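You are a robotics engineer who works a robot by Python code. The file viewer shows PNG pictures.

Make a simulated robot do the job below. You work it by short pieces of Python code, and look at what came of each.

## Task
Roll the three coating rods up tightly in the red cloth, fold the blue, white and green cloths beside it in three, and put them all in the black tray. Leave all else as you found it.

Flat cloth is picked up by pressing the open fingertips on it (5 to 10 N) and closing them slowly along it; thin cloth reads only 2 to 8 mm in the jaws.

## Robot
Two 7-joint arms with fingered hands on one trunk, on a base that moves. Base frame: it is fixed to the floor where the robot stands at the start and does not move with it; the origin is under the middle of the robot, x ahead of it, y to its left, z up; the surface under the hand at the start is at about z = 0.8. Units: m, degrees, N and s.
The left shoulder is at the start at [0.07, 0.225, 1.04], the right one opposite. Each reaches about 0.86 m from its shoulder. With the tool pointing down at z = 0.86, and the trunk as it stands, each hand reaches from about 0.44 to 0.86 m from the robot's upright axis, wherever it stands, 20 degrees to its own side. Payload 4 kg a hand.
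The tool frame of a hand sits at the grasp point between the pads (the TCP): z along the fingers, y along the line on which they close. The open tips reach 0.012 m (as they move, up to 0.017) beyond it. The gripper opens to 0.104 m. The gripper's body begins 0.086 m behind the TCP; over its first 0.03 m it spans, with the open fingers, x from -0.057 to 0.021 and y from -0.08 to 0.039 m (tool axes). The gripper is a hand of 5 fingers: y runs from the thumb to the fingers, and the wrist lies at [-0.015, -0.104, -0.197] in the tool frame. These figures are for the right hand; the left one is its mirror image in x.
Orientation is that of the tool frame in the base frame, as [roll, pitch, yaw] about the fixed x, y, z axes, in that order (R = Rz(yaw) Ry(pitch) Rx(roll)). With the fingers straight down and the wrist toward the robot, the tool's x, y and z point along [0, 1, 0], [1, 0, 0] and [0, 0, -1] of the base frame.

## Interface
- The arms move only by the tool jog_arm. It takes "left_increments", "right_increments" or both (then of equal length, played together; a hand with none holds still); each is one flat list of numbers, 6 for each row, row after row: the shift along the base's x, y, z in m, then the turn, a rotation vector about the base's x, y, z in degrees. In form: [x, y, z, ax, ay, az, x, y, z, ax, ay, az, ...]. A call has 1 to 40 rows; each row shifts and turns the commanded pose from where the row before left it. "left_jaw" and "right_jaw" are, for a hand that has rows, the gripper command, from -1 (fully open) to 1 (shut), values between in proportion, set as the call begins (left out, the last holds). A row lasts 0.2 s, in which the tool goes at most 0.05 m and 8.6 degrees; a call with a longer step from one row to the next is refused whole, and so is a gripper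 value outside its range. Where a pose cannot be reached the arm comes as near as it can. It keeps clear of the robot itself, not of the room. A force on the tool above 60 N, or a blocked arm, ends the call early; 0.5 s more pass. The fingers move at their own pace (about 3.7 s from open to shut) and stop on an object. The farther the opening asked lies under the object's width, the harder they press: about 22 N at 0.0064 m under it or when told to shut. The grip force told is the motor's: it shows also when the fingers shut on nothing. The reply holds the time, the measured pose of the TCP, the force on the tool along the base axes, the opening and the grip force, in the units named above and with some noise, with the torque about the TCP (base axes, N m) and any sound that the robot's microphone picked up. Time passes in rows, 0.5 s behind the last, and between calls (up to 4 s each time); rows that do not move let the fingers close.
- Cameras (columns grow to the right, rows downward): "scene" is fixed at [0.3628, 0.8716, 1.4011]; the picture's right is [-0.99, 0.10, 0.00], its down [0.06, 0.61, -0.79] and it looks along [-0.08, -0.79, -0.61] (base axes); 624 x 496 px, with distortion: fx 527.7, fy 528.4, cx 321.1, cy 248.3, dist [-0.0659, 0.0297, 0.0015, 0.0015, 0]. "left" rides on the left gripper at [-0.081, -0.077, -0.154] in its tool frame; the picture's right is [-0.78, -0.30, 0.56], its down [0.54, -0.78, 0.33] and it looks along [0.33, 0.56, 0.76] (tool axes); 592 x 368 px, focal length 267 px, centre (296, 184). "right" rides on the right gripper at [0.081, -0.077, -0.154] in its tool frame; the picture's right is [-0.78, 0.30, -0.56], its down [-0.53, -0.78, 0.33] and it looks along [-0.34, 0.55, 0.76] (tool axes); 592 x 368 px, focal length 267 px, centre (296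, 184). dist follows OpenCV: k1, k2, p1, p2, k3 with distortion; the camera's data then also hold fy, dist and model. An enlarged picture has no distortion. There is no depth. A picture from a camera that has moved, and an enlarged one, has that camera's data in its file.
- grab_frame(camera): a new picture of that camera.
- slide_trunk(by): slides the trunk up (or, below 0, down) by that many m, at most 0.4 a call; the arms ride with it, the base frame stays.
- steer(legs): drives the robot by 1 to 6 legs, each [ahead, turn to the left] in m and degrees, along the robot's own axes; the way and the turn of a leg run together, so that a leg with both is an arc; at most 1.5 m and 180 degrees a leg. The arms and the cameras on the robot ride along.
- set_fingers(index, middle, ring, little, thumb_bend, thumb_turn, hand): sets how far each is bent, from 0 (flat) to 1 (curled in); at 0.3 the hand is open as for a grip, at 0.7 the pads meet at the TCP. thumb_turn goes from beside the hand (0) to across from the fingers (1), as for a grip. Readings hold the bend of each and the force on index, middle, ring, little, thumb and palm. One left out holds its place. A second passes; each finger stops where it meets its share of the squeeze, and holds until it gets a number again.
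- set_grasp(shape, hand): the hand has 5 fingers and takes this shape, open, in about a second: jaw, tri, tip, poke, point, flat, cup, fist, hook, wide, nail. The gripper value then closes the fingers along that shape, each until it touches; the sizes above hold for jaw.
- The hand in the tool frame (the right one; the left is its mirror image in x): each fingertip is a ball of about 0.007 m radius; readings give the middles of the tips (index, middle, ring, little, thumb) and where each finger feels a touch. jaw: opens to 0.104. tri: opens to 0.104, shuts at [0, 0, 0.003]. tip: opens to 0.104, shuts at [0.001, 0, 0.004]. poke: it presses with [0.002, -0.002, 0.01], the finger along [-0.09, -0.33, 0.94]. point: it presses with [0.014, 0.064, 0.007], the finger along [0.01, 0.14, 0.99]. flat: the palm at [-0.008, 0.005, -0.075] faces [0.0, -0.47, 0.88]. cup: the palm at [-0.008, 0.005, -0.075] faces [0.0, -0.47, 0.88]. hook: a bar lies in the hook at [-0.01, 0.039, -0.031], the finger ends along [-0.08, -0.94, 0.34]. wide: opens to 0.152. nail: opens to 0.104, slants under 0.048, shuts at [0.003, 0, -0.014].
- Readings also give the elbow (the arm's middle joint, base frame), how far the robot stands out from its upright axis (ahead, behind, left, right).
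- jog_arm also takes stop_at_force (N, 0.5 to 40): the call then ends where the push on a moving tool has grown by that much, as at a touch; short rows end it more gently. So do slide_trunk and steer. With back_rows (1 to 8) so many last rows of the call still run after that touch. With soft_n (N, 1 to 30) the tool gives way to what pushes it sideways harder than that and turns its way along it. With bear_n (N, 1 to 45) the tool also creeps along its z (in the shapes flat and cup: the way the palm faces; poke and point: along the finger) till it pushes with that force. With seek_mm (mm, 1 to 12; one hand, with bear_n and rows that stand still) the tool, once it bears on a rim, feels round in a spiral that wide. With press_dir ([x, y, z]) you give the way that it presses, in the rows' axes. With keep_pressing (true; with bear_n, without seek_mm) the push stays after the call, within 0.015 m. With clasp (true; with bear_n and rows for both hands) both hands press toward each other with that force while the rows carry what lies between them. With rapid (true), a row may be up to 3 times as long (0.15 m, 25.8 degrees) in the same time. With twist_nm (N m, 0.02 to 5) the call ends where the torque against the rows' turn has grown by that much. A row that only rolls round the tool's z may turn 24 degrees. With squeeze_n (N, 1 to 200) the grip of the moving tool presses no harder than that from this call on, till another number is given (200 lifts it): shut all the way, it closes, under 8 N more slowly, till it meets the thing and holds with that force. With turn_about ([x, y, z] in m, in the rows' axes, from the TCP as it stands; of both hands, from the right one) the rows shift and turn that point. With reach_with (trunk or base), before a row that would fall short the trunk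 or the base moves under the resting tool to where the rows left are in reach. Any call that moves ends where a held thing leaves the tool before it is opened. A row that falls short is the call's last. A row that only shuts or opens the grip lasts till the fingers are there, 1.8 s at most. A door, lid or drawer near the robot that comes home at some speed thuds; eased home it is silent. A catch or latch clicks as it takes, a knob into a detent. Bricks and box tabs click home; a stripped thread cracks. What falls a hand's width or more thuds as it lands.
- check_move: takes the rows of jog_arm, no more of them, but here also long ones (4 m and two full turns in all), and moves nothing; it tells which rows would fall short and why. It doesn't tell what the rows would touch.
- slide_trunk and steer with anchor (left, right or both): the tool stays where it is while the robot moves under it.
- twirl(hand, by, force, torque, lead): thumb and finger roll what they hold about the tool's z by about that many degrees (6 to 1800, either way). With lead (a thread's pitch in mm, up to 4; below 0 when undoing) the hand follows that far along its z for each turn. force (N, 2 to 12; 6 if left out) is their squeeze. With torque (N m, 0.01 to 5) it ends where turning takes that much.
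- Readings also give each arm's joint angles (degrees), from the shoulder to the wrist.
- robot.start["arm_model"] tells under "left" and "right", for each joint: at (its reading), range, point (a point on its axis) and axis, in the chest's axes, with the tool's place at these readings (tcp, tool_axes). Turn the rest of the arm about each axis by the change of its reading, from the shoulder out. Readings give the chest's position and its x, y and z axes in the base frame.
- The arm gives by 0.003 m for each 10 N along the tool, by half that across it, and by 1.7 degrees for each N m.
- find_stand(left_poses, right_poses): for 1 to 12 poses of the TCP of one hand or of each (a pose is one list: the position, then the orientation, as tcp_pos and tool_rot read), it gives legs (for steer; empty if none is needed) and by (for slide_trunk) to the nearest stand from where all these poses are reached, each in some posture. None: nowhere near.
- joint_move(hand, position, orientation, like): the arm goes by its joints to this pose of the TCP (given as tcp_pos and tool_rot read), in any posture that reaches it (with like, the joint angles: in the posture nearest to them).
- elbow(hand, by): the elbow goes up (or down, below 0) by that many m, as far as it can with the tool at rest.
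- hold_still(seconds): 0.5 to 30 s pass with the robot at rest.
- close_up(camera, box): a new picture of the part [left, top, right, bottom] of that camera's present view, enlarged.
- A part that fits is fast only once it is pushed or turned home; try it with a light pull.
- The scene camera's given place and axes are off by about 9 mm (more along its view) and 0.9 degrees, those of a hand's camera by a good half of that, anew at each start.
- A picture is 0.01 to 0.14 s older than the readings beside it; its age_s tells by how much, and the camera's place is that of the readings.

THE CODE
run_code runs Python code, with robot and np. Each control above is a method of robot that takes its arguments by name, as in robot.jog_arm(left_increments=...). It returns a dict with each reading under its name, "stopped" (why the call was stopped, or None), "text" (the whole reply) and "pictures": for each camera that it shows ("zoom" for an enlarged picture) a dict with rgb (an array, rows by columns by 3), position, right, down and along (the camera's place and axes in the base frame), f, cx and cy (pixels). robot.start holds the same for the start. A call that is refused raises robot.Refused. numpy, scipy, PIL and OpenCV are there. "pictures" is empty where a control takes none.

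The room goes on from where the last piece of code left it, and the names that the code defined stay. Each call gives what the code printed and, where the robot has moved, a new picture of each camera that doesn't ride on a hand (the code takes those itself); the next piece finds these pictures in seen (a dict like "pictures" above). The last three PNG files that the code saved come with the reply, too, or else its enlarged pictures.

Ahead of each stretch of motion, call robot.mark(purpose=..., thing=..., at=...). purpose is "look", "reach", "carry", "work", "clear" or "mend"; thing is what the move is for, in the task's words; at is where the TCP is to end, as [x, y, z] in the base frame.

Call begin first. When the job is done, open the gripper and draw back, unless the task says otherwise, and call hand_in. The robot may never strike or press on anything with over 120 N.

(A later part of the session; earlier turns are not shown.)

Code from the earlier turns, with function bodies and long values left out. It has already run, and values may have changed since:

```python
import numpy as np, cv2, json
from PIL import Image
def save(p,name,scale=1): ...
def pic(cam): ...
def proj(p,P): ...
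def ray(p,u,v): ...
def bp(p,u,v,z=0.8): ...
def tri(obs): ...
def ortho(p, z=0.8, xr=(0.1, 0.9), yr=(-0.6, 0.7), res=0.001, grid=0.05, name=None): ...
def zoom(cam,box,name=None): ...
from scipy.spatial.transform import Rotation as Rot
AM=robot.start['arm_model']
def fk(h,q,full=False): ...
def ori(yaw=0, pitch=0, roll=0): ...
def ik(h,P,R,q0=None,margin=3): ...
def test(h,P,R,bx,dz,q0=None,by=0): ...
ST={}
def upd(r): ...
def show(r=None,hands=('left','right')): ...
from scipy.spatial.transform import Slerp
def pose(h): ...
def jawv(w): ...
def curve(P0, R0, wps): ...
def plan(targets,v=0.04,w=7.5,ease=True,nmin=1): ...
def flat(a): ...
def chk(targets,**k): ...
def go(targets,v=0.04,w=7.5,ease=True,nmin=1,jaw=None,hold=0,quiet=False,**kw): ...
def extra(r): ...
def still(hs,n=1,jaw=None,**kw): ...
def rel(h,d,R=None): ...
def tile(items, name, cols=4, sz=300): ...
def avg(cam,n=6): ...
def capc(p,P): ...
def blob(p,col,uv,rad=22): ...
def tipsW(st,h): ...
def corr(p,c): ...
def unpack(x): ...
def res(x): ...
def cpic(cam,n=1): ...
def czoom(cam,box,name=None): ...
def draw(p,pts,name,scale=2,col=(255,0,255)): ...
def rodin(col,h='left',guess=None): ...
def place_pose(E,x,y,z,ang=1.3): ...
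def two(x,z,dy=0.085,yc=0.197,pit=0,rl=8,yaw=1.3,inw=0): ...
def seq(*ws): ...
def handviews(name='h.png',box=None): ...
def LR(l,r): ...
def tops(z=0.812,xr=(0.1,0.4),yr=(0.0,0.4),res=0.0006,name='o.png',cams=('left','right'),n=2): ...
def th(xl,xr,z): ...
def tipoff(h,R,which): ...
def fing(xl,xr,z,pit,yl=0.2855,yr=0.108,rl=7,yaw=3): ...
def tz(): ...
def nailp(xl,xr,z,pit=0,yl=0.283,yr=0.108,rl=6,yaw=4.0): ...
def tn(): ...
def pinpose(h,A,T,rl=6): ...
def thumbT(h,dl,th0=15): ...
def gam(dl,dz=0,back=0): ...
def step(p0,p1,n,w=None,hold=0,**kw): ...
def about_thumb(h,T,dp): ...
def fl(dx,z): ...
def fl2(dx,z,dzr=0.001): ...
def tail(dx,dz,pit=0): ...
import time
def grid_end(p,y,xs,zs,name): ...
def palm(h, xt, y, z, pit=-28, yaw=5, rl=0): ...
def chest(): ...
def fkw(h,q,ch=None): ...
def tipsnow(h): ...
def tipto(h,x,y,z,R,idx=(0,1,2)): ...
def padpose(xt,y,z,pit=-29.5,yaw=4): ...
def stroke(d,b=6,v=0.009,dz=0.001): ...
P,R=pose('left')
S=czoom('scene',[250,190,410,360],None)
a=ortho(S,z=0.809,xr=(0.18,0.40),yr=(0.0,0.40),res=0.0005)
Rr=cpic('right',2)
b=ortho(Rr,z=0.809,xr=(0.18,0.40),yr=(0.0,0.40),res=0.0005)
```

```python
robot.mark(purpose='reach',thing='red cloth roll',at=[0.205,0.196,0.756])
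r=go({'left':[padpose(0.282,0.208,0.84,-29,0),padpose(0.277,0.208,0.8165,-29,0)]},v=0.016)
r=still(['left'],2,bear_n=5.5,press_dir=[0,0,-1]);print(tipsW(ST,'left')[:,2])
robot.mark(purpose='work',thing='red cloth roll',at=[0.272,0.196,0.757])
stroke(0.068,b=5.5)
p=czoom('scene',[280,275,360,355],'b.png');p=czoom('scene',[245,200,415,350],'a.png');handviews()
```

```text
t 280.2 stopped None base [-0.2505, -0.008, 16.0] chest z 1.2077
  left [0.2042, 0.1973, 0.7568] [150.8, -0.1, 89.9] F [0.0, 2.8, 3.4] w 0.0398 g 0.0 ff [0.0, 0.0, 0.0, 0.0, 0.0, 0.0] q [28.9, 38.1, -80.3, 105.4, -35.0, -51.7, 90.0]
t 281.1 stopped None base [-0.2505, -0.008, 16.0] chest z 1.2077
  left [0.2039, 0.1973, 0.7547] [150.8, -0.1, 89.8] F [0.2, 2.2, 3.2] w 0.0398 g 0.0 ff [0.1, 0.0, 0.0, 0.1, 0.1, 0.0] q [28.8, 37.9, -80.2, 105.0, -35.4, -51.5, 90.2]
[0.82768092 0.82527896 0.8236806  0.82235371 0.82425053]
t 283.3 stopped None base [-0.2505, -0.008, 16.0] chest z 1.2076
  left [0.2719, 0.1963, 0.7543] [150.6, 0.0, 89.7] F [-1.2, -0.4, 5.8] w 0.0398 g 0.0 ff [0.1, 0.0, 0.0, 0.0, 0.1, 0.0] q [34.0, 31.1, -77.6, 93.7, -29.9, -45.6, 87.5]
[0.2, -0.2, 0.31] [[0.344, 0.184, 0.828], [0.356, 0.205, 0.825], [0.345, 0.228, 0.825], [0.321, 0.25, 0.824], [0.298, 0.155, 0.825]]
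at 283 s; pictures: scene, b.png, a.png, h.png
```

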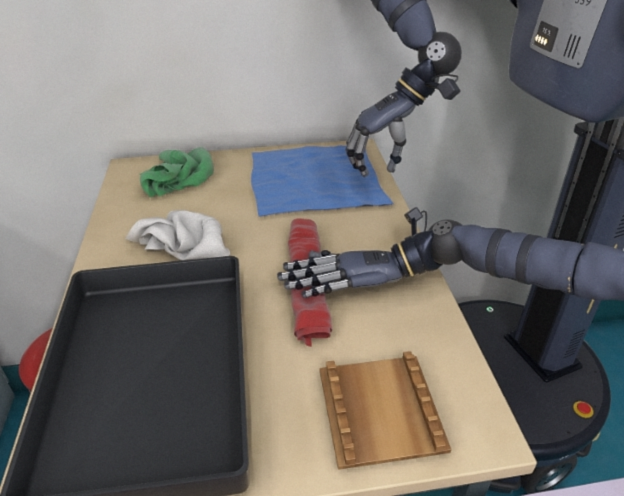

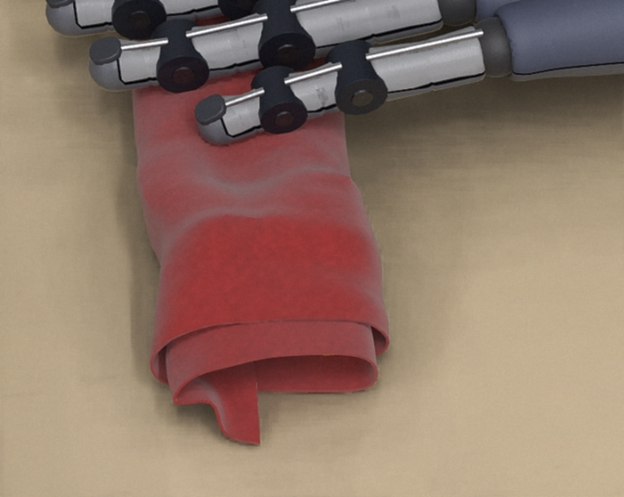

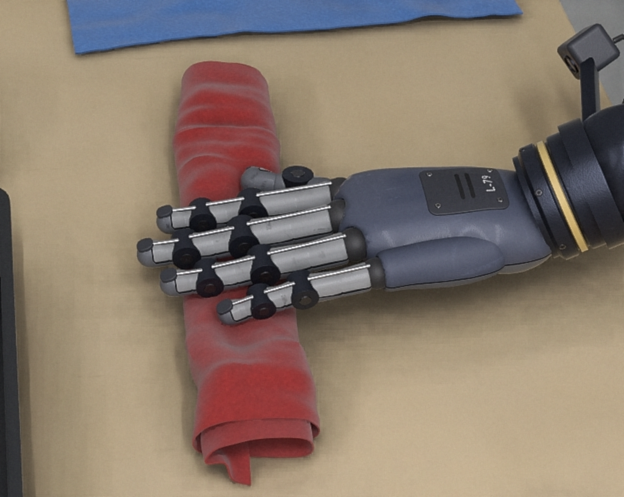

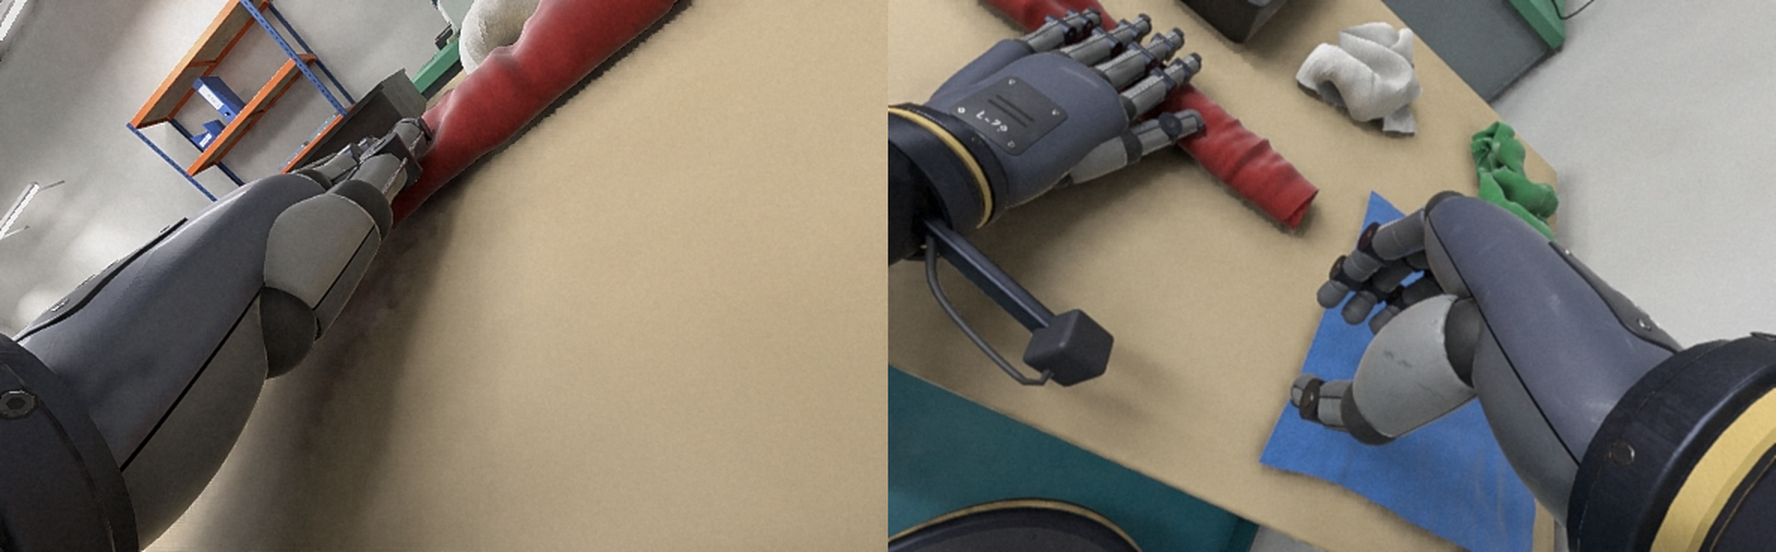

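```python
def wallgap(p): return (p[...,1]-(-0.3216+0.0358*p[...,0]))*0.9994
def chest_at(bx,by,hd,z):
    A=Rot.from_euler('z',hd,degrees=True).as_matrix();return np.array([bx,by,z])+A@np.array([0.003,0,0]),A
RG=np.array(AM['right']['range'])
def ikw(h,P,R,q0,ch=None,margin=2):
    C,A=ch or chest();return ik(h,A.T@(P-C),A.T@R,q0,margin)
def dls(h,P,R,q,ch=None):
    C,A=ch or chest();P=A.T@(P-C);R=A.T@R;q=np.array(q,float);m=AM[h]
    for it in range(8):
        Rr_=np.eye(3);t=np.zeros(3);ax=[];pt=[]
        for i in range(7):
            a=np.array(m['axis'][i],float);a/=np.linalg.norm(a);p=np.array(m['point'][i]);pt.append(Rr_@p+t);ax.append(Rr_@a)
            th=np.radians(q[i]-m['at'][i]);K=np.array([[0,-a[2],a[1]],[a[2],0,-a[0]],[-a[1],a[0],0]]);Ri=np.eye(3)+np.sin(th)*K+(1-np.cos(th))*K@K
            t=Rr_@(p-Ri@p)+t;Rr_=Rr_@Ri
        p=Rr_@np.array(m['tcp'])+t;Rt=Rr_@np.array(m['tool_axes']).T
        er=np.r_[P-p,Rot.from_matrix(R@Rt.T).as_rotvec()*0.3]
        if np.linalg.norm(er)<2e-4: break
        J=np.array([np.r_[np.cross(a,p-x),a*0.3] for a,x in zip(ax,pt)]).T
        q=np.clip(q+np.degrees(J.T@np.linalg.solve(J@J.T+1e-5*np.eye(6),er)),RG[:,0],RG[:,1])
    return q,np.linalg.norm(er)
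def track(h,q,wps,ch=None,ds=0.02):
    P0,R0,_=fkw(h,q,ch);out=[]
    for P,R in wps:
        n_=max(1,int(max(np.linalg.norm(P-P0)/ds,np.degrees(Rot.from_matrix(R@R0.T).magnitude())/5)+1))
        sl=Slerp([0,1],Rot.from_matrix([R0,R]))
        for s in np.linspace(0,1,n_+1)[1:]:
            q,er=dls(h,P0+(P-P0)*s,sl(s).as_matrix(),q,ch);out.append((q,er,fkw(h,q,ch)[2]))
        P0,R0=P,R
    return out
def Rm(e_): return Rot.from_euler('xyz',e_,degrees=True).as_matrix()
o=track('right',[86.2,16.0,-114.7,123.9,-140.4,90.7,-50.3],[(np.array([0.1642,0.0209,0.9085]),Rm([-179.8,-2.4,93.6]))]);print(o[-1][0].round(1),o[-1][2][3].round(3),'true [92.1, 29.5, -116.1, 134.5, -139.4, 89.7, -53.6]')
o=track('left',[42.5, 58.4, -75.9, 133.3, 10.8, -65.4, 73.7],[(np.array([0.1369, 0.1797, 0.7815]),Rm([148.1,-0.1,95]))]);print(o[-1][0].round(1),o[-1][2][3].round(3),'true [22.6, 39.8, -84.1, 116.9, -44.5, -67.2, 91.9]')
o=track('left',[36.0, 26.4, -74.0, 85.6, -26.7, -44.1, 85.9],[(np.array([0.3284, 0.2024, 0.882]),Rm([177.2,-0.7,95]))]);print(o[-1][0].round(1),o[-1][2][3].round(3),'true [59.6, 23.8, -71.9, 91.3, 30.3, -70.6, 54.8]')
o=track('left',[52.4, 29.4, -74.6, 102.7, 24.8, -72.3, 61.9],[(np.array([0.1279, 0.1861, 0.8365]),Rm([179,-0.2,93]))]);print(o[-1][0].round(1),o[-1][2][3].round(3),'true [43.3, 40.6, -78.4, 127.9, 14.6, -81.1, 70.2]')
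```

```text
[  92.3   29.3 -115.9  134.4 -138.8   89.7  -53.8] [ 0.207 -0.263  1.211] true [92.1, 29.5, -116.1, 134.5, -139.4, 89.7, -53.6]
[ 22.8  39.9 -84.3 117.1 -44.2 -67.3  91.8] [-0.196  0.446  0.964] true [22.6, 39.8, -84.1, 116.9, -44.5, -67.2, 91.9]
[ 60.9  24.2 -73.5  91.2  31.2 -70.   55.8] [-0.013  0.417  1.063] true [59.6, 23.8, -71.9, 91.3, 30.3, -70.6, 54.8]
[ 43.8  40.7 -78.8 127.9  15.  -81.   70.4] [-0.121  0.472  1.021] true [43.3, 40.6, -78.4, 127.9, 14.6, -81.1, 70.2]
at 283 s; pictures: none, as the robot has not moved
```

```python
def evalp(out):
    Q=np.array([o[0] for o in out]);er=max(o[1] for o in out);Pt=np.array([o[2] for o in out])
    mg=np.minimum(Q-RG[:,0],RG[:,1]-Q).min(0)
    wg=min(wallgap(Pt[:,3]).min()-0.06,wallgap(Pt[:,5]).min()-0.05,wallgap(Pt[:,1]).min()-0.09)
    return dict(er=er,mg=mg.min(),j=int(mg.argmin())+1,wall=wg,ez=Pt[:,3,2].min(),ey=(Pt[:,3,1].min(),Pt[:,3,1].max()))
def sols(h,P,R,ch,n_=40,seed=0):
    rs=np.random.RandomState(seed);res=[]
    for i in range(n_):
        q0=RG[:,0]+(RG[:,1]-RG[:,0])*rs.uniform(.1,.9,7)
        for k_ in range(4): q0,er=dls(h,P,R,q0,ch)
        if er<1e-3: res.append(q0)
    return res
Ry=ori(-25,0,0)
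def W(*ps,R=None): return [(np.array(p,float),Ry if R is None else R) for p in ps]
pathR=W((0.38,-0.215,0.812),(0.50,-0.2,0.90),(0.38,-0.2,0.82),(0.12,-0.2,0.812),(0.06,-0.21,0.92),(0.25,-0.21,1.1))
pathL=W((0.38,-0.045,0.812),(0.50,-0.0,0.90),(0.38,-0.0,0.82),(0.12,-0.0,0.812),(0.06,0.02,0.92),(0.25,0.02,1.1))
t0=time.time()
for bx,by,hd,z in [(-0.10,0.15,-25,1.25),(-0.10,0.15,-25,1.38),(-0.2,0.15,-25,1.2),(-0.2,0.15,-25,1.3),(-0.2,0.15,-10,1.25),(-0.15,0.22,-35,1.25)]:
    ch=chest_at(bx,by,hd,z);best=[]
    for q in sols('right',np.array([0.3,-0.2,0.9]),Ry,ch,40):
        ev=evalp(track('right',q,pathR,ch,ds=0.05));best.append((min(ev['wall']/0.003,ev['mg'],(ev['ez']-0.87)/0.003)-1e4*max(0,ev['er']-1e-3),q,ev))
    best.sort(key=lambda x:-x[0]);print((bx,by,hd,z))
    for s,q,ev in best[:3]: print('  ',round(s,1),q.round(0),{k:np.round(v,3) for k,v in ev.items()})
print(time.time()-t0)
```

```text
(-0.1, 0.15, -25, 1.25)
   -858.1 [  9. -23.   4. 116. -18. -85. -14.] {'er': np.float64(0.087), 'mg': np.float64(0.0), 'j': np.int64(2), 'wall': np.float64(0.073), 'ez': np.float64(0.922), 'ey': array([-0.074,  0.044])}
   -858.1 [  9. -23.   4. 116. -18. -85. -14.] {'er': np.float64(0.087), 'mg': np.float64(0.0), 'j': np.int64(2), 'wall': np.float64(0.073), 'ez': np.float64(0.922), 'ey': array([-0.074,  0.044])}
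   -909.1 [ 10.  -4.  -9. 116.  -8. -90.   6.] {'er': np.float64(0.09), 'mg': np.float64(0.0), 'j': np.int64(4), 'wall': np.float64(-0.069), 'ez': np.float64(0.919), 'ey': array([-0.331, -0.061])}
(-0.1, 0.15, -25, 1.38)
   6.3 [  2.  -3.  -9. 100.  -8. -66.   9.] {'er': np.float64(0.0), 'mg': np.float64(6.294), 'j': np.int64(4), 'wall': np.float64(0.077), 'ez': np.float64(1.05), 'ey': array([-0.159, -0.07 ])}
   6.3 [  2.  -3.  -8. 100.  -8. -66.   8.] {'er': np.float64(0.0), 'mg': np.float64(6.294), 'j': np.int64(4), 'wall': np.float64(0.077), 'ez': np.float64(1.05), 'ey': array([-0.154, -0.066])}
   6.3 [  1. -10.  -2. 100. -10. -64.   0.] {'er': np.float64(0.0), 'mg': np.float64(6.293), 'j': np.int64(4), 'wall': np.float64(0.077), 'ez': np.float64(1.05), 'ey': array([-0.117, -0.032])}
(-0.2, 0.15, -25, 1.2)
   -4800.1 [ 115.   15. -145.   99.   58.  -37.  107.] {'er': np.float64(0.478), 'mg': np.float64(0.0), 'j': np.int64(1), 'wall': np.float64(-0.092), 'ez': np.float64(1.143), 'ey': array([-0.357, -0.124])}
   -9943.5 [  93.   31. -112.   99.   49.  -60.   85.] {'er': np.float64(0.993), 'mg': np.float64(0.0), 'j': np.int64(1), 'wall': np.float64(-0.072), 'ez': np.float64(0.869), 'ey': array([-0.334,  0.145])}
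   -10205.9 [ 27. -16.  -4.  99. -17. -90.   1.] {'er': np.float64(1.019), 'mg': np.float64(0.0), 'j': np.int64(1), 'wall': np.float64(-0.08), 'ez': np.float64(0.932), 'ey': array([-0.344, -0.075])}
(-0.2, 0.15, -25, 1.3)
   -988.3 [  73.   30. -102.   90.   35.  -59.   82.] {'er': np.float64(0.095), 'mg': np.float64(0.0), 'j': np.int64(3), 'wall': np.float64(-0.135), 'ez': np.float64(1.161), 'ey': array([-0.401, -0.161])}
   -2473.4 [ 59.  30. -82.  90.  28. -66.  69.] {'er': np.float64(0.244), 'mg': np.float64(7.179), 'j': np.int64(3), 'wall': np.float64(-0.14), 'ez': np.float64(1.124), 'ey': array([-0.408, -0.159])}
   -5422.1 [  39.   23.  -53.   90. -164.   73. -130.] {'er': np.float64(0.539), 'mg': np.float64(0.0), 'j': np.int64(5), 'wall': np.float64(-0.129), 'ez': np.float64(1.068), 'ey': array([-0.398, -0.152])}
(-0.2, 0.15, -10, 1.25)
   -476.3 [ 21. -23.  24. 109. -22. -81. -15.] {'er': np.float64(0.049), 'mg': np.float64(0.0), 'j': np.int64(2), 'wall': np.float64(0.077), 'ez': np.float64(0.929), 'ey': array([-0.067,  0.044])}
   -476.3 [ 21. -23.  24. 109. -22. -81. -15.] {'er': np.float64(0.049), 'mg': np.float64(0.0), 'j': np.int64(2), 'wall': np.float64(0.077), 'ez': np.float64(0.929), 'ey': array([-0.067,  0.044])}
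   -476.3 [ 21. -21.  22. 109. -21. -82. -14.] {'er': np.float64(0.049), 'mg': np.float64(0.0), 'j': np.int64(2), 'wall': np.float64(0.077), 'ez': np.float64(0.929), 'ey': array([-0.071,  0.044])}
(-0.15, 0.22, -35, 1.25)
   -166.8 [ 25. -23.   5.  92. -16. -79. -15.] {'er': np.float64(0.018), 'mg': np.float64(0.0), 'j': np.int64(2), 'wall': np.float64(0.055), 'ez': np.float64(0.93), 'ey': array([-0.069,  0.073])}
   -167.0 [ 25. -23.   5.  92. -16. -79. -15.] {'er': np.float64(0.018), 'mg': np.float64(0.0), 'j': np.int64(2), 'wall': np.float64(0.055), 'ez': np.float64(0.93), 'ey': array([-0.069,  0.073])}
   -167.0 [ 25. -23.   5.  92. -16. -79. -15.] {'er': np.float64(0.018), 'mg': np.float64(0.0), 'j': np.int64(2), 'wall': np.float64(0.055), 'ez': np.float64(0.93), 'ey': array([-0.069,  0.073])}
7.328960418701172
at 283 s; pictures: none, as the robot has not moved
```

```python
sw=czoom('scene',[120,190,240,280],'a.png');sg=czoom('scene',[125,130,230,210],'b.png')
rw=czoom('right',[255,0,465,170],'c.png')
```

```text
at 283 s; pictures: a.png, b.png, c.png
```

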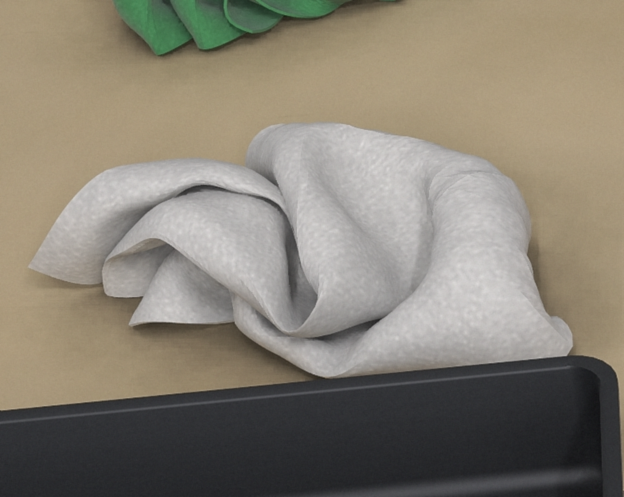

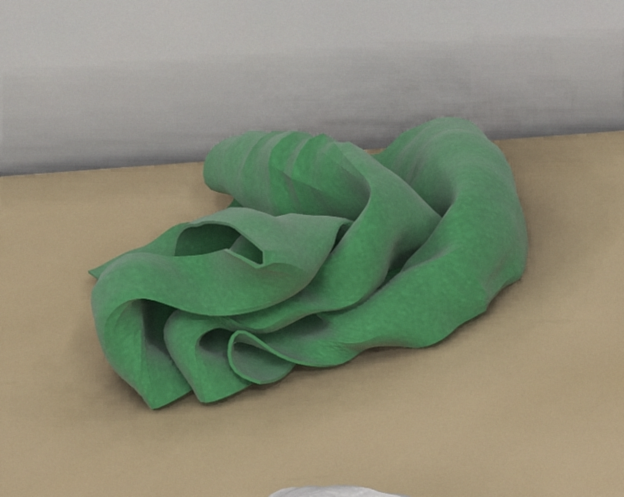

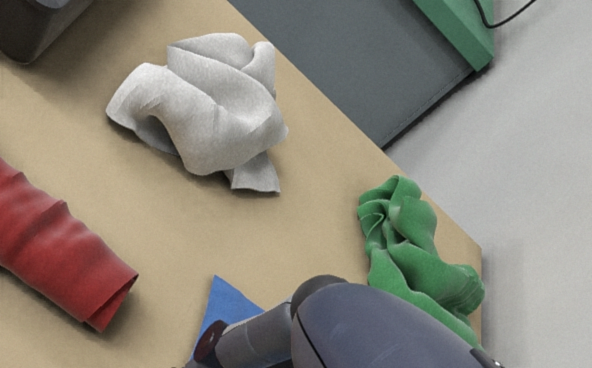

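```python
qL=np.array(ST['left_joint angles']);qR=np.array(ST['right_joint angles'])
def fmt(ev): return 'er %.3f mg %.0f j%d wall %.3f ez %.2f ey %.2f..%.2f'%(ev['er'],ev['mg'],ev['j'],ev['wall'],ev['ez'],*ev['ey'])
for bx,by,hd,z in [(-0.10,0.15,-25,1.38),(-0.10,0.15,-15,1.36),(-0.12,0.13,-15,1.34),(-0.08,0.13,-20,1.38),(-0.10,0.10,-10,1.36),(-0.10,0.10,-20,1.36),(-0.08,0.08,-10,1.38)]:
    ch=chest_at(bx,by,hd,z);print((bx,by,hd,z))
    q=np.array([5,0,-12,100,-8,-66,9.])
    for k_ in range(4): q,er=dls('right',np.array([0.3,-0.2,0.9]),Ry,q,ch)
    o=track('right',q,pathR[:5],ch,ds=0.04);print('  R',q.round(0),fmt(evalp(o)),'q4',np.array([x[0][3] for x in o]).min().round(0),np.array([x[0][3] for x in o]).max().round(0))
    o=track('right',q,W((0.56,-0.16,0.85),R=ori(-15,-10,0)),ch,ds=0.04);print('  R green',fmt(evalp(o)),o[-1][0].round(0))
    o=track('left',qL,W((0.3,0.0,0.9))+pathL[:5],ch,ds=0.04);print('  L',o[-1][0].round(0),fmt(evalp(o[8:])),'q4',np.array([x[0][3] for x in o[8:]]).min().round(0),np.array([x[0][3] for x in o[8:]]).max().round(0))
    o=track('left',qL,W((0.3,0.0,0.9),(0.62,0.055,0.83),R=ori(-25,-10,0)),ch,ds=0.04);print('  L white',fmt(evalp(o[8:])),o[-1][0].round(0))
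```

```text
(-0.1, 0.15, -25, 1.38)
  R [  2.  -1. -10. 100.  -7. -66.  11.] er 0.000 mg 11 j4 wall 0.077 ez 1.05 ey -0.12..-0.08 q4 46.0 133.0
  R green er 0.147 mg 0 j2 wall 0.099 ez 1.05 ey -0.11..-0.09 [ 59. -23.  88.  16. -68.  -6. -26.]
  L [   9.   11.  -93.  117.  -30. -105.   85.] er 0.000 mg 10 j6 wall 0.274 ez 1.06 ey 0.30..0.36 q4 74.0 117.0
  L white er 0.000 mg 41 j4 wall 0.351 ez 1.13 ey 0.31..0.39 [ 47.  21. -76.  43.  14. -23.  65.]
(-0.1, 0.15, -15, 1.36)
  R [ -4.   4.  -2. 111.  -5. -70.  14.] er 0.000 mg 5 j4 wall 0.077 ez 1.03 ey -0.12..-0.09 q4 66.0 139.0
  R green er 0.000 mg 18 j2 wall 0.099 ez 1.03 ey -0.11..-0.11 [ 37.  -5.  -9.  41. -12. -32.  18.]
  L [  12.    7.  -97.  117.  -27. -105.   79.] er 0.000 mg 10 j6 wall 0.274 ez 1.04 ey 0.30..0.36 q4 68.0 117.0
  L white er 0.000 mg 25 j4 wall 0.356 ez 1.12 ey 0.29..0.39 [ 53.   5. -80.  27.  28. -19.  48.]
(-0.12, 0.13, -15, 1.34)
  R [ -1.   1.  -4. 111.  -8. -74.  14.] er 0.000 mg 1 j4 wall 0.077 ez 1.01 ey -0.13..-0.10 q4 63.0 143.0
  R green er 0.000 mg 16 j2 wall 0.099 ez 1.01 ey -0.12..-0.12 [ 41.  -7. -10.  38. -15. -34.  21.]
  L [  15.   10.  -96.  124.  -24. -108.   78.] er 0.000 mg 7 j6 wall 0.274 ez 1.02 ey 0.30..0.36 q4 72.0 124.0
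  L white er 0.000 mg 27 j4 wall 0.356 ez 1.11 ey 0.28..0.39 [ 56.   8. -81.  29.  36. -19.  41.]
(-0.08, 0.13, -20, 1.38)
  R [ -6.   1.  -8. 108.  -8. -66.  14.] er 0.000 mg 8 j4 wall 0.077 ez 1.05 ey -0.12..-0.10 q4 63.0 136.0
  R green er 0.000 mg 12 j2 wall 0.099 ez 1.05 ey -0.12..-0.11 [ 38. -11. -12.  34. -19. -28.  23.]
  L [   6.   11.  -97.  117.  -33. -104.   83.] er 0.000 mg 11 j6 wall 0.274 ez 1.05 ey 0.30..0.36 q4 76.0 117.0
  L white er 0.000 mg 42 j2 wall 0.356 ez 1.13 ey 0.32..0.39 [ 47.  19. -78.  46.  12. -24.  64.]
(-0.1, 0.1, -10, 1.36)
  R [-10.   1.  -3. 116. -11. -71.  19.] er 0.000 mg 2 j4 wall 0.077 ez 1.03 ey -0.14..-0.12 q4 74.0 142.0
  R green er 0.000 mg 18 j2 wall 0.099 ez 1.03 ey -0.14..-0.13 [ 30.  -5.  -8.  52. -17. -38.  24.]
  L [  11.   14.  -99.  124.  -29. -102.   77.] er 0.000 mg 13 j6 wall 0.274 ez 1.04 ey 0.30..0.36 q4 72.0 124.0
  L white er 0.000 mg 24 j4 wall 0.356 ez 1.12 ey 0.27..0.38 [ 55.   4. -88.  26.  40. -15.  41.]
(-0.1, 0.1, -20, 1.36)
  R [ -3.  -3. -11. 109. -13. -70.  15.] er 0.000 mg 4 j4 wall 0.077 ez 1.03 ey -0.14..-0.11 q4 61.0 140.0
  R green er 0.000 mg 9 j2 wall 0.099 ez 1.03 ey -0.14..-0.12 [ 41. -14. -13.  30. -23. -29.  29.]
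  L [   8.   17.  -96.  126.  -32. -106.   81.] er 0.000 mg 9 j6 wall 0.274 ez 1.04 ey 0.31..0.36 q4 82.0 126.0
  L white er 0.000 mg 47 j4 wall 0.356 ez 1.13 ey 0.31..0.39 [ 50.  24. -80.  49.  19. -23.  60.]
(-0.08, 0.08, -10, 1.38)
  R [-14.  -0.  -5. 116. -14. -67.  21.] er 0.000 mg 3 j1 wall 0.077 ez 1.05 ey -0.15..-0.13 q4 76.0 139.0
  R green er 0.000 mg 17 j2 wall 0.079 ez 1.05 ey -0.15..-0.14 [ 27.  -6.  -9.  54. -21. -37.  27.]
  L [   6.   18. -100.  123.  -34.  -98.   78.] er 0.000 mg 17 j6 wall 0.274 ez 1.06 ey 0.30..0.37 q4 75.0 123.0
  L white er 0.000 mg 32 j4 wall 0.356 ez 1.14 ey 0.28..0.38 [ 52.   9. -88.  34.  26. -16.  54.]
at 283 s; pictures: none, as the robot has not moved
```

```python
chF=chest_at(-0.10,0.15,-15,1.37);chM=chest_at(-0.10,0.15,48,1.37)
qT=np.array([0,4,-4,111,-5,-70,14.])
for k_ in range(4): qT,er=dls('right',np.array([0.33,-0.17,0.95]),Ry,qT,chF)
print(qT.round(1),er,fkw('right',qT,chF)[2][3])
for s in np.linspace(0,1,11):
    q=qR+(qT-qR)*s;P,R,pts=fkw('right',q,chM);cam=P+R@np.array([0.081,-0.077,-0.154])
    C,A=chM;print('%.1f'%s,'tcp',P.round(2),'rob',(A.T@(P-C))[:2].round(2),'elb',pts[3].round(2),'wr',pts[5].round(2),'cam',cam.round(2),'gap %.2f'%min(wallgap(P),wallgap(pts[3]),wallgap(pts[5])))
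```

```text
[  1.7   0.8  -6.2 112.1  -9.  -78.1  15.5] 7.046934599870413e-06 [-0.05970771 -0.09659562  1.04067029]
0.0 tcp [0.24 0.39 1.07] rob [ 0.4  -0.09] elb [0.39 0.21 1.45] wr [0.17 0.31 1.27] cam [0.13 0.41 1.23] gap 0.52
0.1 tcp [0.09 0.39 1.06] rob [0.3  0.02] elb [0.39 0.23 1.4 ] wr [0.13 0.33 1.27] cam [0.08 0.43 1.25] gap 0.54
0.2 tcp [-0.04  0.4   1.12] rob [0.22 0.12] elb [0.39 0.24 1.35] wr [0.1  0.35 1.28] cam [0.05 0.44 1.28] gap 0.55
0.3 tcp [-0.12  0.42  1.23] rob [0.18 0.19] elb [0.37 0.25 1.29] wr [0.08 0.36 1.3 ] cam [0.05 0.46 1.3 ] gap 0.55
0.4 tcp [-0.12  0.46  1.36] rob [0.21 0.22] elb [0.35 0.24 1.24] wr [0.09 0.38 1.32] cam [0.06 0.48 1.32] gap 0.55
0.5 tcp [-0.03  0.51  1.45] rob [0.31 0.19] elb [0.33 0.23 1.19] wr [0.1  0.39 1.33] cam [0.09 0.5  1.31] gap 0.54
0.6 tcp [0.11 0.56 1.48] rob [0.44 0.12] elb [0.3  0.21 1.14] wr [0.14 0.4  1.33] cam [0.13 0.5  1.3 ] gap 0.52
0.7 tcp [0.26 0.59 1.41] rob [0.56 0.03] elb [0.26 0.18 1.1 ] wr [0.18 0.4  1.31] cam [0.17 0.5  1.26] gap 0.49
0.8 tcp [0.37 0.57 1.27] rob [ 0.62 -0.07] elb [0.22 0.15 1.07] wr [0.23 0.39 1.27] cam [0.2  0.49 1.22] gap 0.46
0.9 tcp [0.41 0.49 1.1 ] rob [ 0.6  -0.15] elb [0.18 0.11 1.05] wr [0.27 0.36 1.21] cam [0.24 0.45 1.17] gap 0.43
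1.0 tcp [0.38 0.39 0.95] rob [ 0.5 -0.2] elb [0.14 0.07 1.04] wr [0.31 0.31 1.15] cam [0.27 0.4  1.1 ] gap 0.39
at 283 s; pictures: none, as the robot has not moved
```

```python
from scipy.optimize import minimize
def seg(q0,q1,n_=9): return [fkw('right',q0+(q1-q0)*s,chM) for s in np.linspace(0,1,n_)]
C,A=chM
def cost(qv):
    c_=0
    for a_,b_ in ((qR,qv),(qv,qT)):
        s=seg(a_,b_);P=np.array([x[0] for x in s]);c_+=np.linalg.norm(np.diff(P,axis=0),axis=1).sum()
        Pr_=(P-C)@A
        c_+=5*np.maximum(0,0.36-Pr_[:,0]).sum()+5*np.maximum(0,Pr_[:,1]+0.0).sum()+5*np.maximum(0,0.94-P[:,2]).sum()
        d=P[-1]-P[0];d/=np.linalg.norm(d);off=np.linalg.norm((P-P[0])-np.outer((P-P[0])@d,d),axis=1);c_+=5*np.maximum(0,off-0.14).sum()
        c_+=3*np.maximum(0,min(P[0,2],P[-1,2])-0.03-P[:,2]).sum()
        c_+=0.001*np.abs(b_-a_).max()
    return c_+0.1*np.maximum(0,RG[:,0]+8-qv).sum()+0.1*np.maximum(0,qv-RG[:,1]+8).sum()
res=[]
for q0 in ([55,10,-68,75,-72,0,-12],[30,10,-40,70,-90,20,-20],[80,20,-100,90,-40,-10,0],[20,10,-20,80,-130,10,-40],[90,20,-110,90,30,-10,60]):
    s=minimize(cost,np.array(q0,float),method='Powell',options=dict(maxfev=900,xtol=0.5,ftol=1e-3));res.append((s.fun,s.x));print(round(s.fun,3),s.x.round(0))
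qV=min(res,key=lambda x:x[0])[1]
for a_,b_ in ((qR,qV),(qV,qT)):
    for P,R,pts in seg(a_,b_,6): print('tcp',P.round(2),'rob',(A.T@(P-C))[:2].round(2),'elb',pts[3].round(2),'wr',pts[5].round(2),'z',R[:,2].round(2))
```

```text
1.072 [ 41.  64. -73.  89. -72.   3. -65.]
1.022 [ 58.  53. -89.  74. -32.  52. -56.]
1.061 [ 76.  67. -99. 108. -37.  29.  33.]
0.944 [ 17.  61. -44.  83. -16.  46.  78.]
1.211 [  83.   67. -131.   99.   -4.    5.  128.]
tcp [0.24 0.39 1.07] rob [ 0.4  -0.09] elb [0.39 0.21 1.45] wr [0.17 0.31 1.27] z [-0.03  0.03 -1.  ]
tcp [0.17 0.4  1.03] rob [ 0.36 -0.03] elb [0.42 0.18 1.36] wr [0.19 0.36 1.25] z [-0.53  0.22 -0.82]
tcp [0.15 0.42 1.03] rob [ 0.36 -0.01] elb [0.43 0.13 1.28] wr [0.25 0.38 1.22] z [-0.59  0.55 -0.6 ]
tcp [0.19 0.43 1.03] rob [ 0.4  -0.03] elb [0.41 0.06 1.22] wr [0.34 0.36 1.17] z [-0.38  0.7  -0.61]
tcp [0.28 0.41 1.01] rob [ 0.45 -0.11] elb [ 0.39 -0.02  1.2 ] wr [0.43 0.28 1.11] z [-0.3   0.62 -0.72]
tcp [0.42 0.35 1.  ] rob [ 0.49 -0.26] elb [ 0.37 -0.09  1.21] wr [0.51 0.15 1.07] z [-0.36  0.61 -0.7 ]
tcp [0.42 0.35 1.  ] rob [ 0.49 -0.26] elb [ 0.37 -0.09  1.21] wr [0.51 0.15 1.07] z [-0.36  0.61 -0.7 ]
tcp [0.44 0.44 1.01] rob [ 0.57 -0.21] elb [ 0.34 -0.05  1.15] wr [0.45 0.22 1.06] z [-0.05  0.75 -0.66]
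tcp [0.46 0.48 1.02] rob [ 0.61 -0.19] elb [ 0.3  -0.02  1.11] wr [0.4  0.27 1.08] z [ 0.22  0.71 -0.67]
tcp [0.47 0.48 1.01] rob [ 0.62 -0.2 ] elb [0.25 0.01 1.07] wr [0.36 0.3  1.1 ] z [ 0.35  0.52 -0.78]
tcp [0.44 0.44 0.98] rob [ 0.58 -0.21] elb [0.2  0.04 1.05] wr [0.33 0.31 1.12] z [ 0.27  0.26 -0.93]
tcp [0.38 0.39 0.95] rob [ 0.5 -0.2] elb [0.14 0.07 1.04] wr [0.31 0.31 1.15] z [-0.  0. -1.]
at 283 s; pictures: none, as the robot has not moved
```

```python
robot.mark(purpose='clear',thing='red cloth roll',at=[0.14,0.30,0.93])
def gogo(tg,**k):
    # repeat the remaining way if the 'held thing' note cuts a free move short
    r=go(tg,**k)
    if r['stopped'] and 'held thing' in r['stopped']:
        rest={}
        h0=next(iter(tg));P=pose(h0)[0];pts=[w[0] for w in tg[h0]]
        d=[np.linalg.norm(P-p) for p in pts];i=int(np.argmin(d))
        if i<len(pts)-1 and np.linalg.norm(pts[i+1]-P)<np.linalg.norm(pts[i+1]-pts[i])+0.004: i+=1
        k.pop('jaw',None);r=go({h:w[i:] for h,w in tg.items()},**k)
    return r
P,R=pose('left')
r=gogo({'left':[(P+[0,0,0.035],None),(np.array([0.22,0.235,0.86]),ori(3,-17,0)),(np.array([0.15,0.30,0.93]),ori(6,-4,0))]},v=0.035)
r=upd(robot.set_grasp(shape='jaw',hand='left'))
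r=upd(robot.slide_trunk(by=0.16));show();print(ST['left_elbow'],ST['right_elbow'])
p=czoom('scene',[280,280,360,360],'b.png');handviews()
Rr=cpic('right',2);L=cpic('left',2);S=czoom('scene',[250,190,410,360],None)
Image.fromarray(np.vstack([ortho(p_,z=0.812,xr=(0.24,0.38),yr=(0.0,0.40),res=0.0005) for p_ in (S,Rr,L)])).save('a.png')
```

```text
t 284.3 stopped stopped in row 3 (left hand): the held thing left the tool; the commanded pose is now the measured one base [-0.2505, -0.008, 16.0] chest z 1.2069
  left [0.2654, 0.2018, 0.8065] [154.0, 0.2, 90.6] F [-0.4, -0.8, 4.9] w 0.0398 g 0.2 ff [0.0, 0.0, 0.0, 0.0, 0.0, 0.0] q [39.6, 35.1, -77.8, 104.4, -15.5, -53.2, 78.8]
t 286.4 stopped None base [-0.2505, -0.008, 16.0] chest z 1.206
  left [0.1502, 0.2996, 0.9299] [176.0, 0.1, 96.2] F [0.2, 0.7, 1.4] w 0.0398 g 0.1 ff [0.0, 0.0, 0.0, 0.0, 0.0, 0.1] q [55.4, 60.1, -70.1, 132.2, 34.6, -72.6, 63.5]
t 289.9 stopped None base [-0.2505, -0.008, 16.0] chest z 1.3665
  left [0.151, 0.3002, 1.0889] [176.0, 0.1, 96.2] F [0.7, 0.0, 0.2] w 0.103 g 0.0 ff [0.0, 0.1, 0.1, 0.1, 0.1, 0.1] q [55.6, 60.1, -70.5, 132.0, 34.4, -72.4, 63.6]
  right [0.1639, 0.0206, 1.0677] [-179.8, -2.4, 93.6] F [-0.4, 0.5, -0.8] w 0.0338 g 0.1 ff [0.0, 0.0, 0.0, 0.1, 0.0, 0.0] q [108.1, 19.9, -131.1, 134.8, -134.2, 77.4, -40.4]
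[-0.172, 0.537, 1.27] [0.201, -0.215, 1.452]
at 290 s; pictures: scene, b.png, h.png, a.png
```

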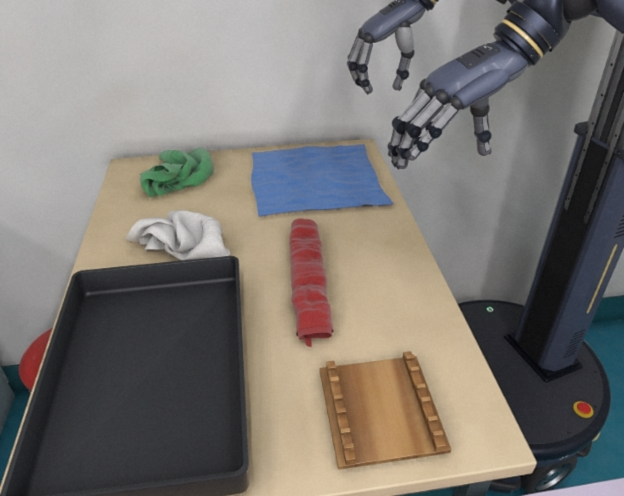

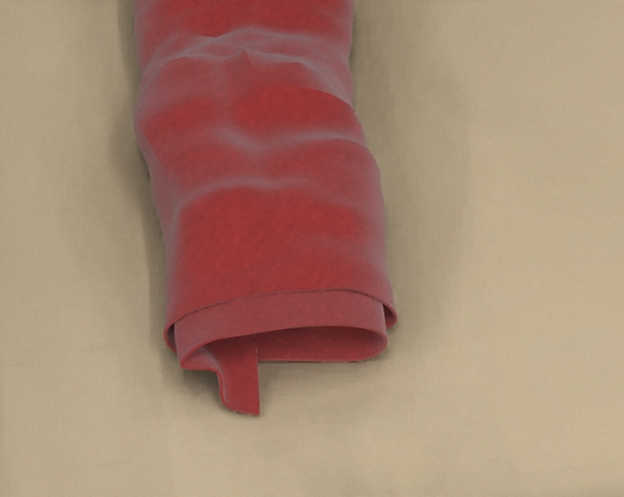

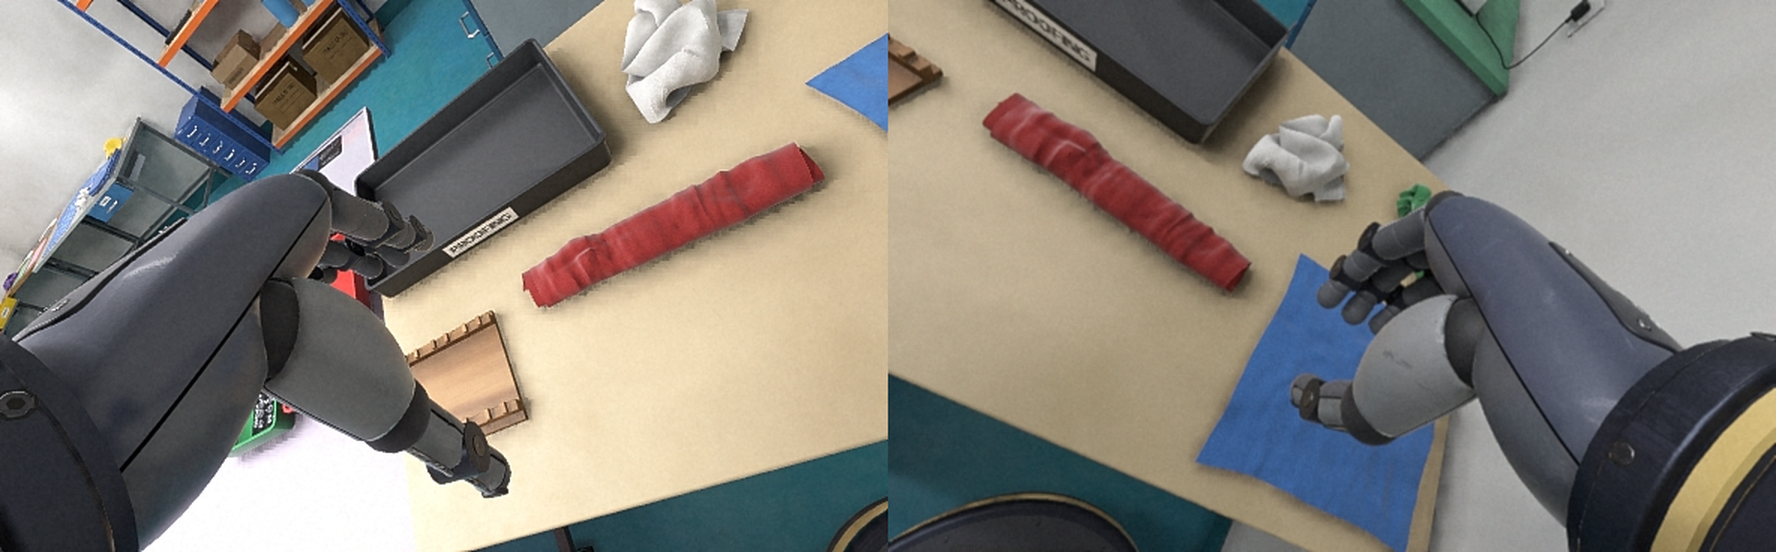

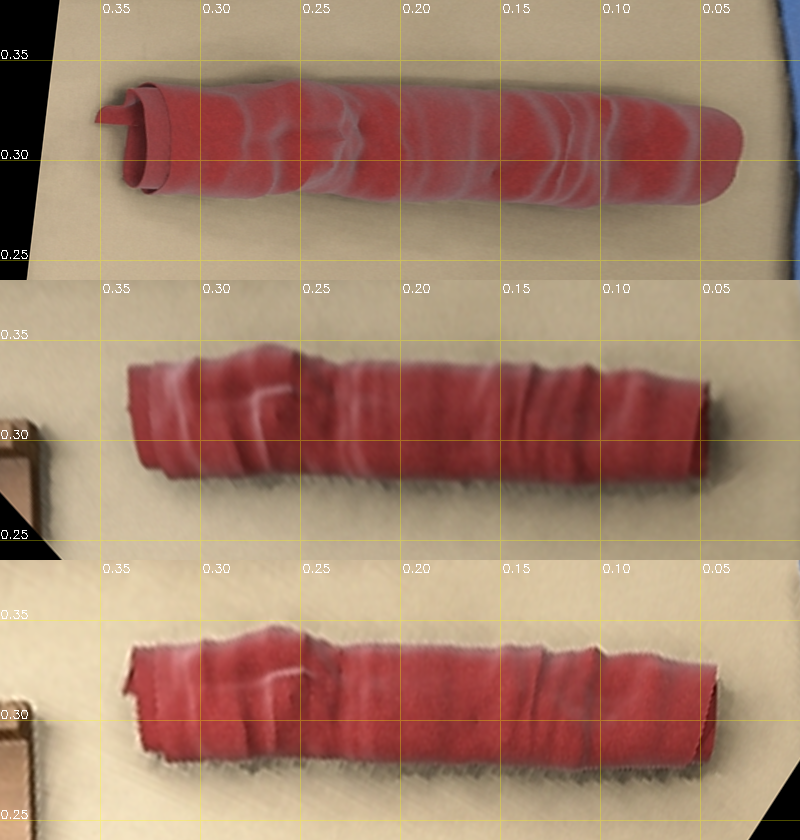

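```python
robot.mark(purpose='reach',thing='blue cloth',at=[0.33,-0.17,0.95])
r=upd(robot.steer(legs=[[0.03,32],[0.19,0]]));show();extra(r)
def eul(R): return [float(x) for x in Rot.from_matrix(R).as_euler('xyz',degrees=True)]
def jm(h,q):
    P,R,_=fkw(h,q);r=upd(robot.joint_move(hand=h,position=[float(x) for x in P],orientation=eul(R),like=[float(x) for x in q]));show(hands=[h]);extra(r);print(ST[h+'_elbow']);return r
if not r['stopped']:
    try:
        r=jm('right',qV)
        if not r['stopped']: r=jm('right',qT)
    except robot.Refused as ex: print('refused',ex)
```

```text
t 293.6 stopped None base [-0.0931, 0.1498, 47.8] chest z 1.3665
  left [0.0821, 0.6181, 1.0898] [176.0, 0.1, 127.8] F [-0.9, 0.2, 0.8] w 0.103 g 0.0 ff [0.1, 0.0, 0.0, 0.0, 0.0, 0.1] q [55.6, 60.1, -70.4, 132.1, 34.5, -72.4, 63.6]
  right [0.24, 0.3871, 1.0681] [-179.9, -2.5, 125.3] F [-0.8, -0.3, -0.5] w 0.0338 g 0.1 ff [0.1, 0.0, 0.0, 0.0, 0.0, 0.1] q [108.1, 20.0, -131.1, 134.9, -134.3, 77.4, -40.4]
t 297.2 stopped None base [-0.0932, 0.1497, 47.8] chest z 1.3667
  right [0.4264, 0.3396, 1.001] [136.4, -14.0, -163.8] F [0.2, 0.1, 0.5] w 0.0338 g 0.0 ff [0.1, 0.0, 0.0, 0.1, 0.0, 0.1] q [18.0, 61.0, -45.2, 82.6, -15.0, 46.6, 77.7]
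[0.371, -0.092, 1.207]
t 300.7 stopped None base [-0.0932, 0.1497, 47.8] chest z 1.3662
  right [0.3839, 0.382, 0.9462] [179.9, 0.0, 127.5] F [1.2, -0.2, 1.5] w 0.0338 g 0.1 ff [0.0, 0.1, 0.1, 0.0, 0.0, 0.1] q [2.2, 4.7, -9.3, 112.2, -7.6, -78.7, 20.1]
[0.158, 0.057, 1.038]
at 301 s; pictures: scene
```

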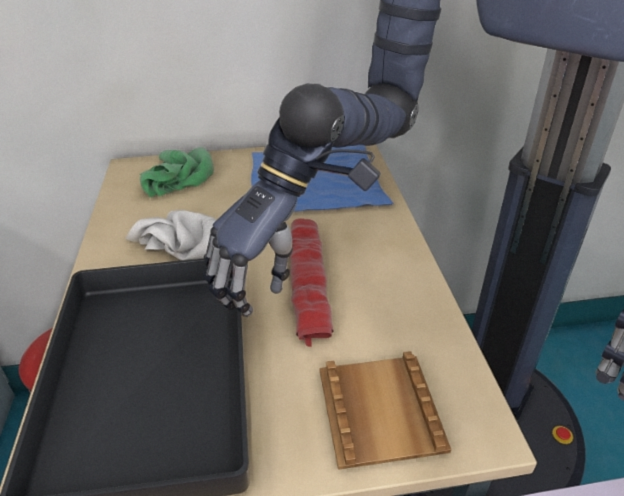

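```python
r=upd(robot.steer(legs=[[0.0,-62.8]]));show();extra(r);print(ST['right_elbow'],ST['left_elbow'])
S=czoom('scene',[225,120,425,240],None);L=cpic('left',2);Rr=cpic('right',2)
Image.fromarray(np.vstack([ortho(p_,z=0.803,xr=(0.07,0.45),yr=(-0.34,0.1),res=0.0006) for p_ in (S,L)])).save('a.png');handviews()
```

```text
t 304.0 stopped None base [-0.0932, 0.1474, -14.1] chest z 1.3662
  left [0.4031, 0.2148, 1.089] [176.0, 0.1, 66.2] F [-0.4, 1.3, 1.8] w 0.103 g 0.0 ff [0.1, 0.1, 0.0, 0.1, 0.0, 0.1] q [55.5, 60.0, -70.4, 132.0, 34.4, -72.4, 63.6]
  right [0.3372, -0.1632, 0.9465] [179.8, 0.1, 65.8] F [-0.4, -0.4, 0.7] w 0.0338 g 0.0 ff [0.1, 0.0, 0.0, 0.1, 0.1, 0.0] q [2.2, 4.9, -9.3, 112.2, -7.5, -78.6, 20.1]
[-0.057, -0.119, 1.038] [0.242, 0.581, 1.269]
at 304 s; pictures: scene, a.png, h.png
```

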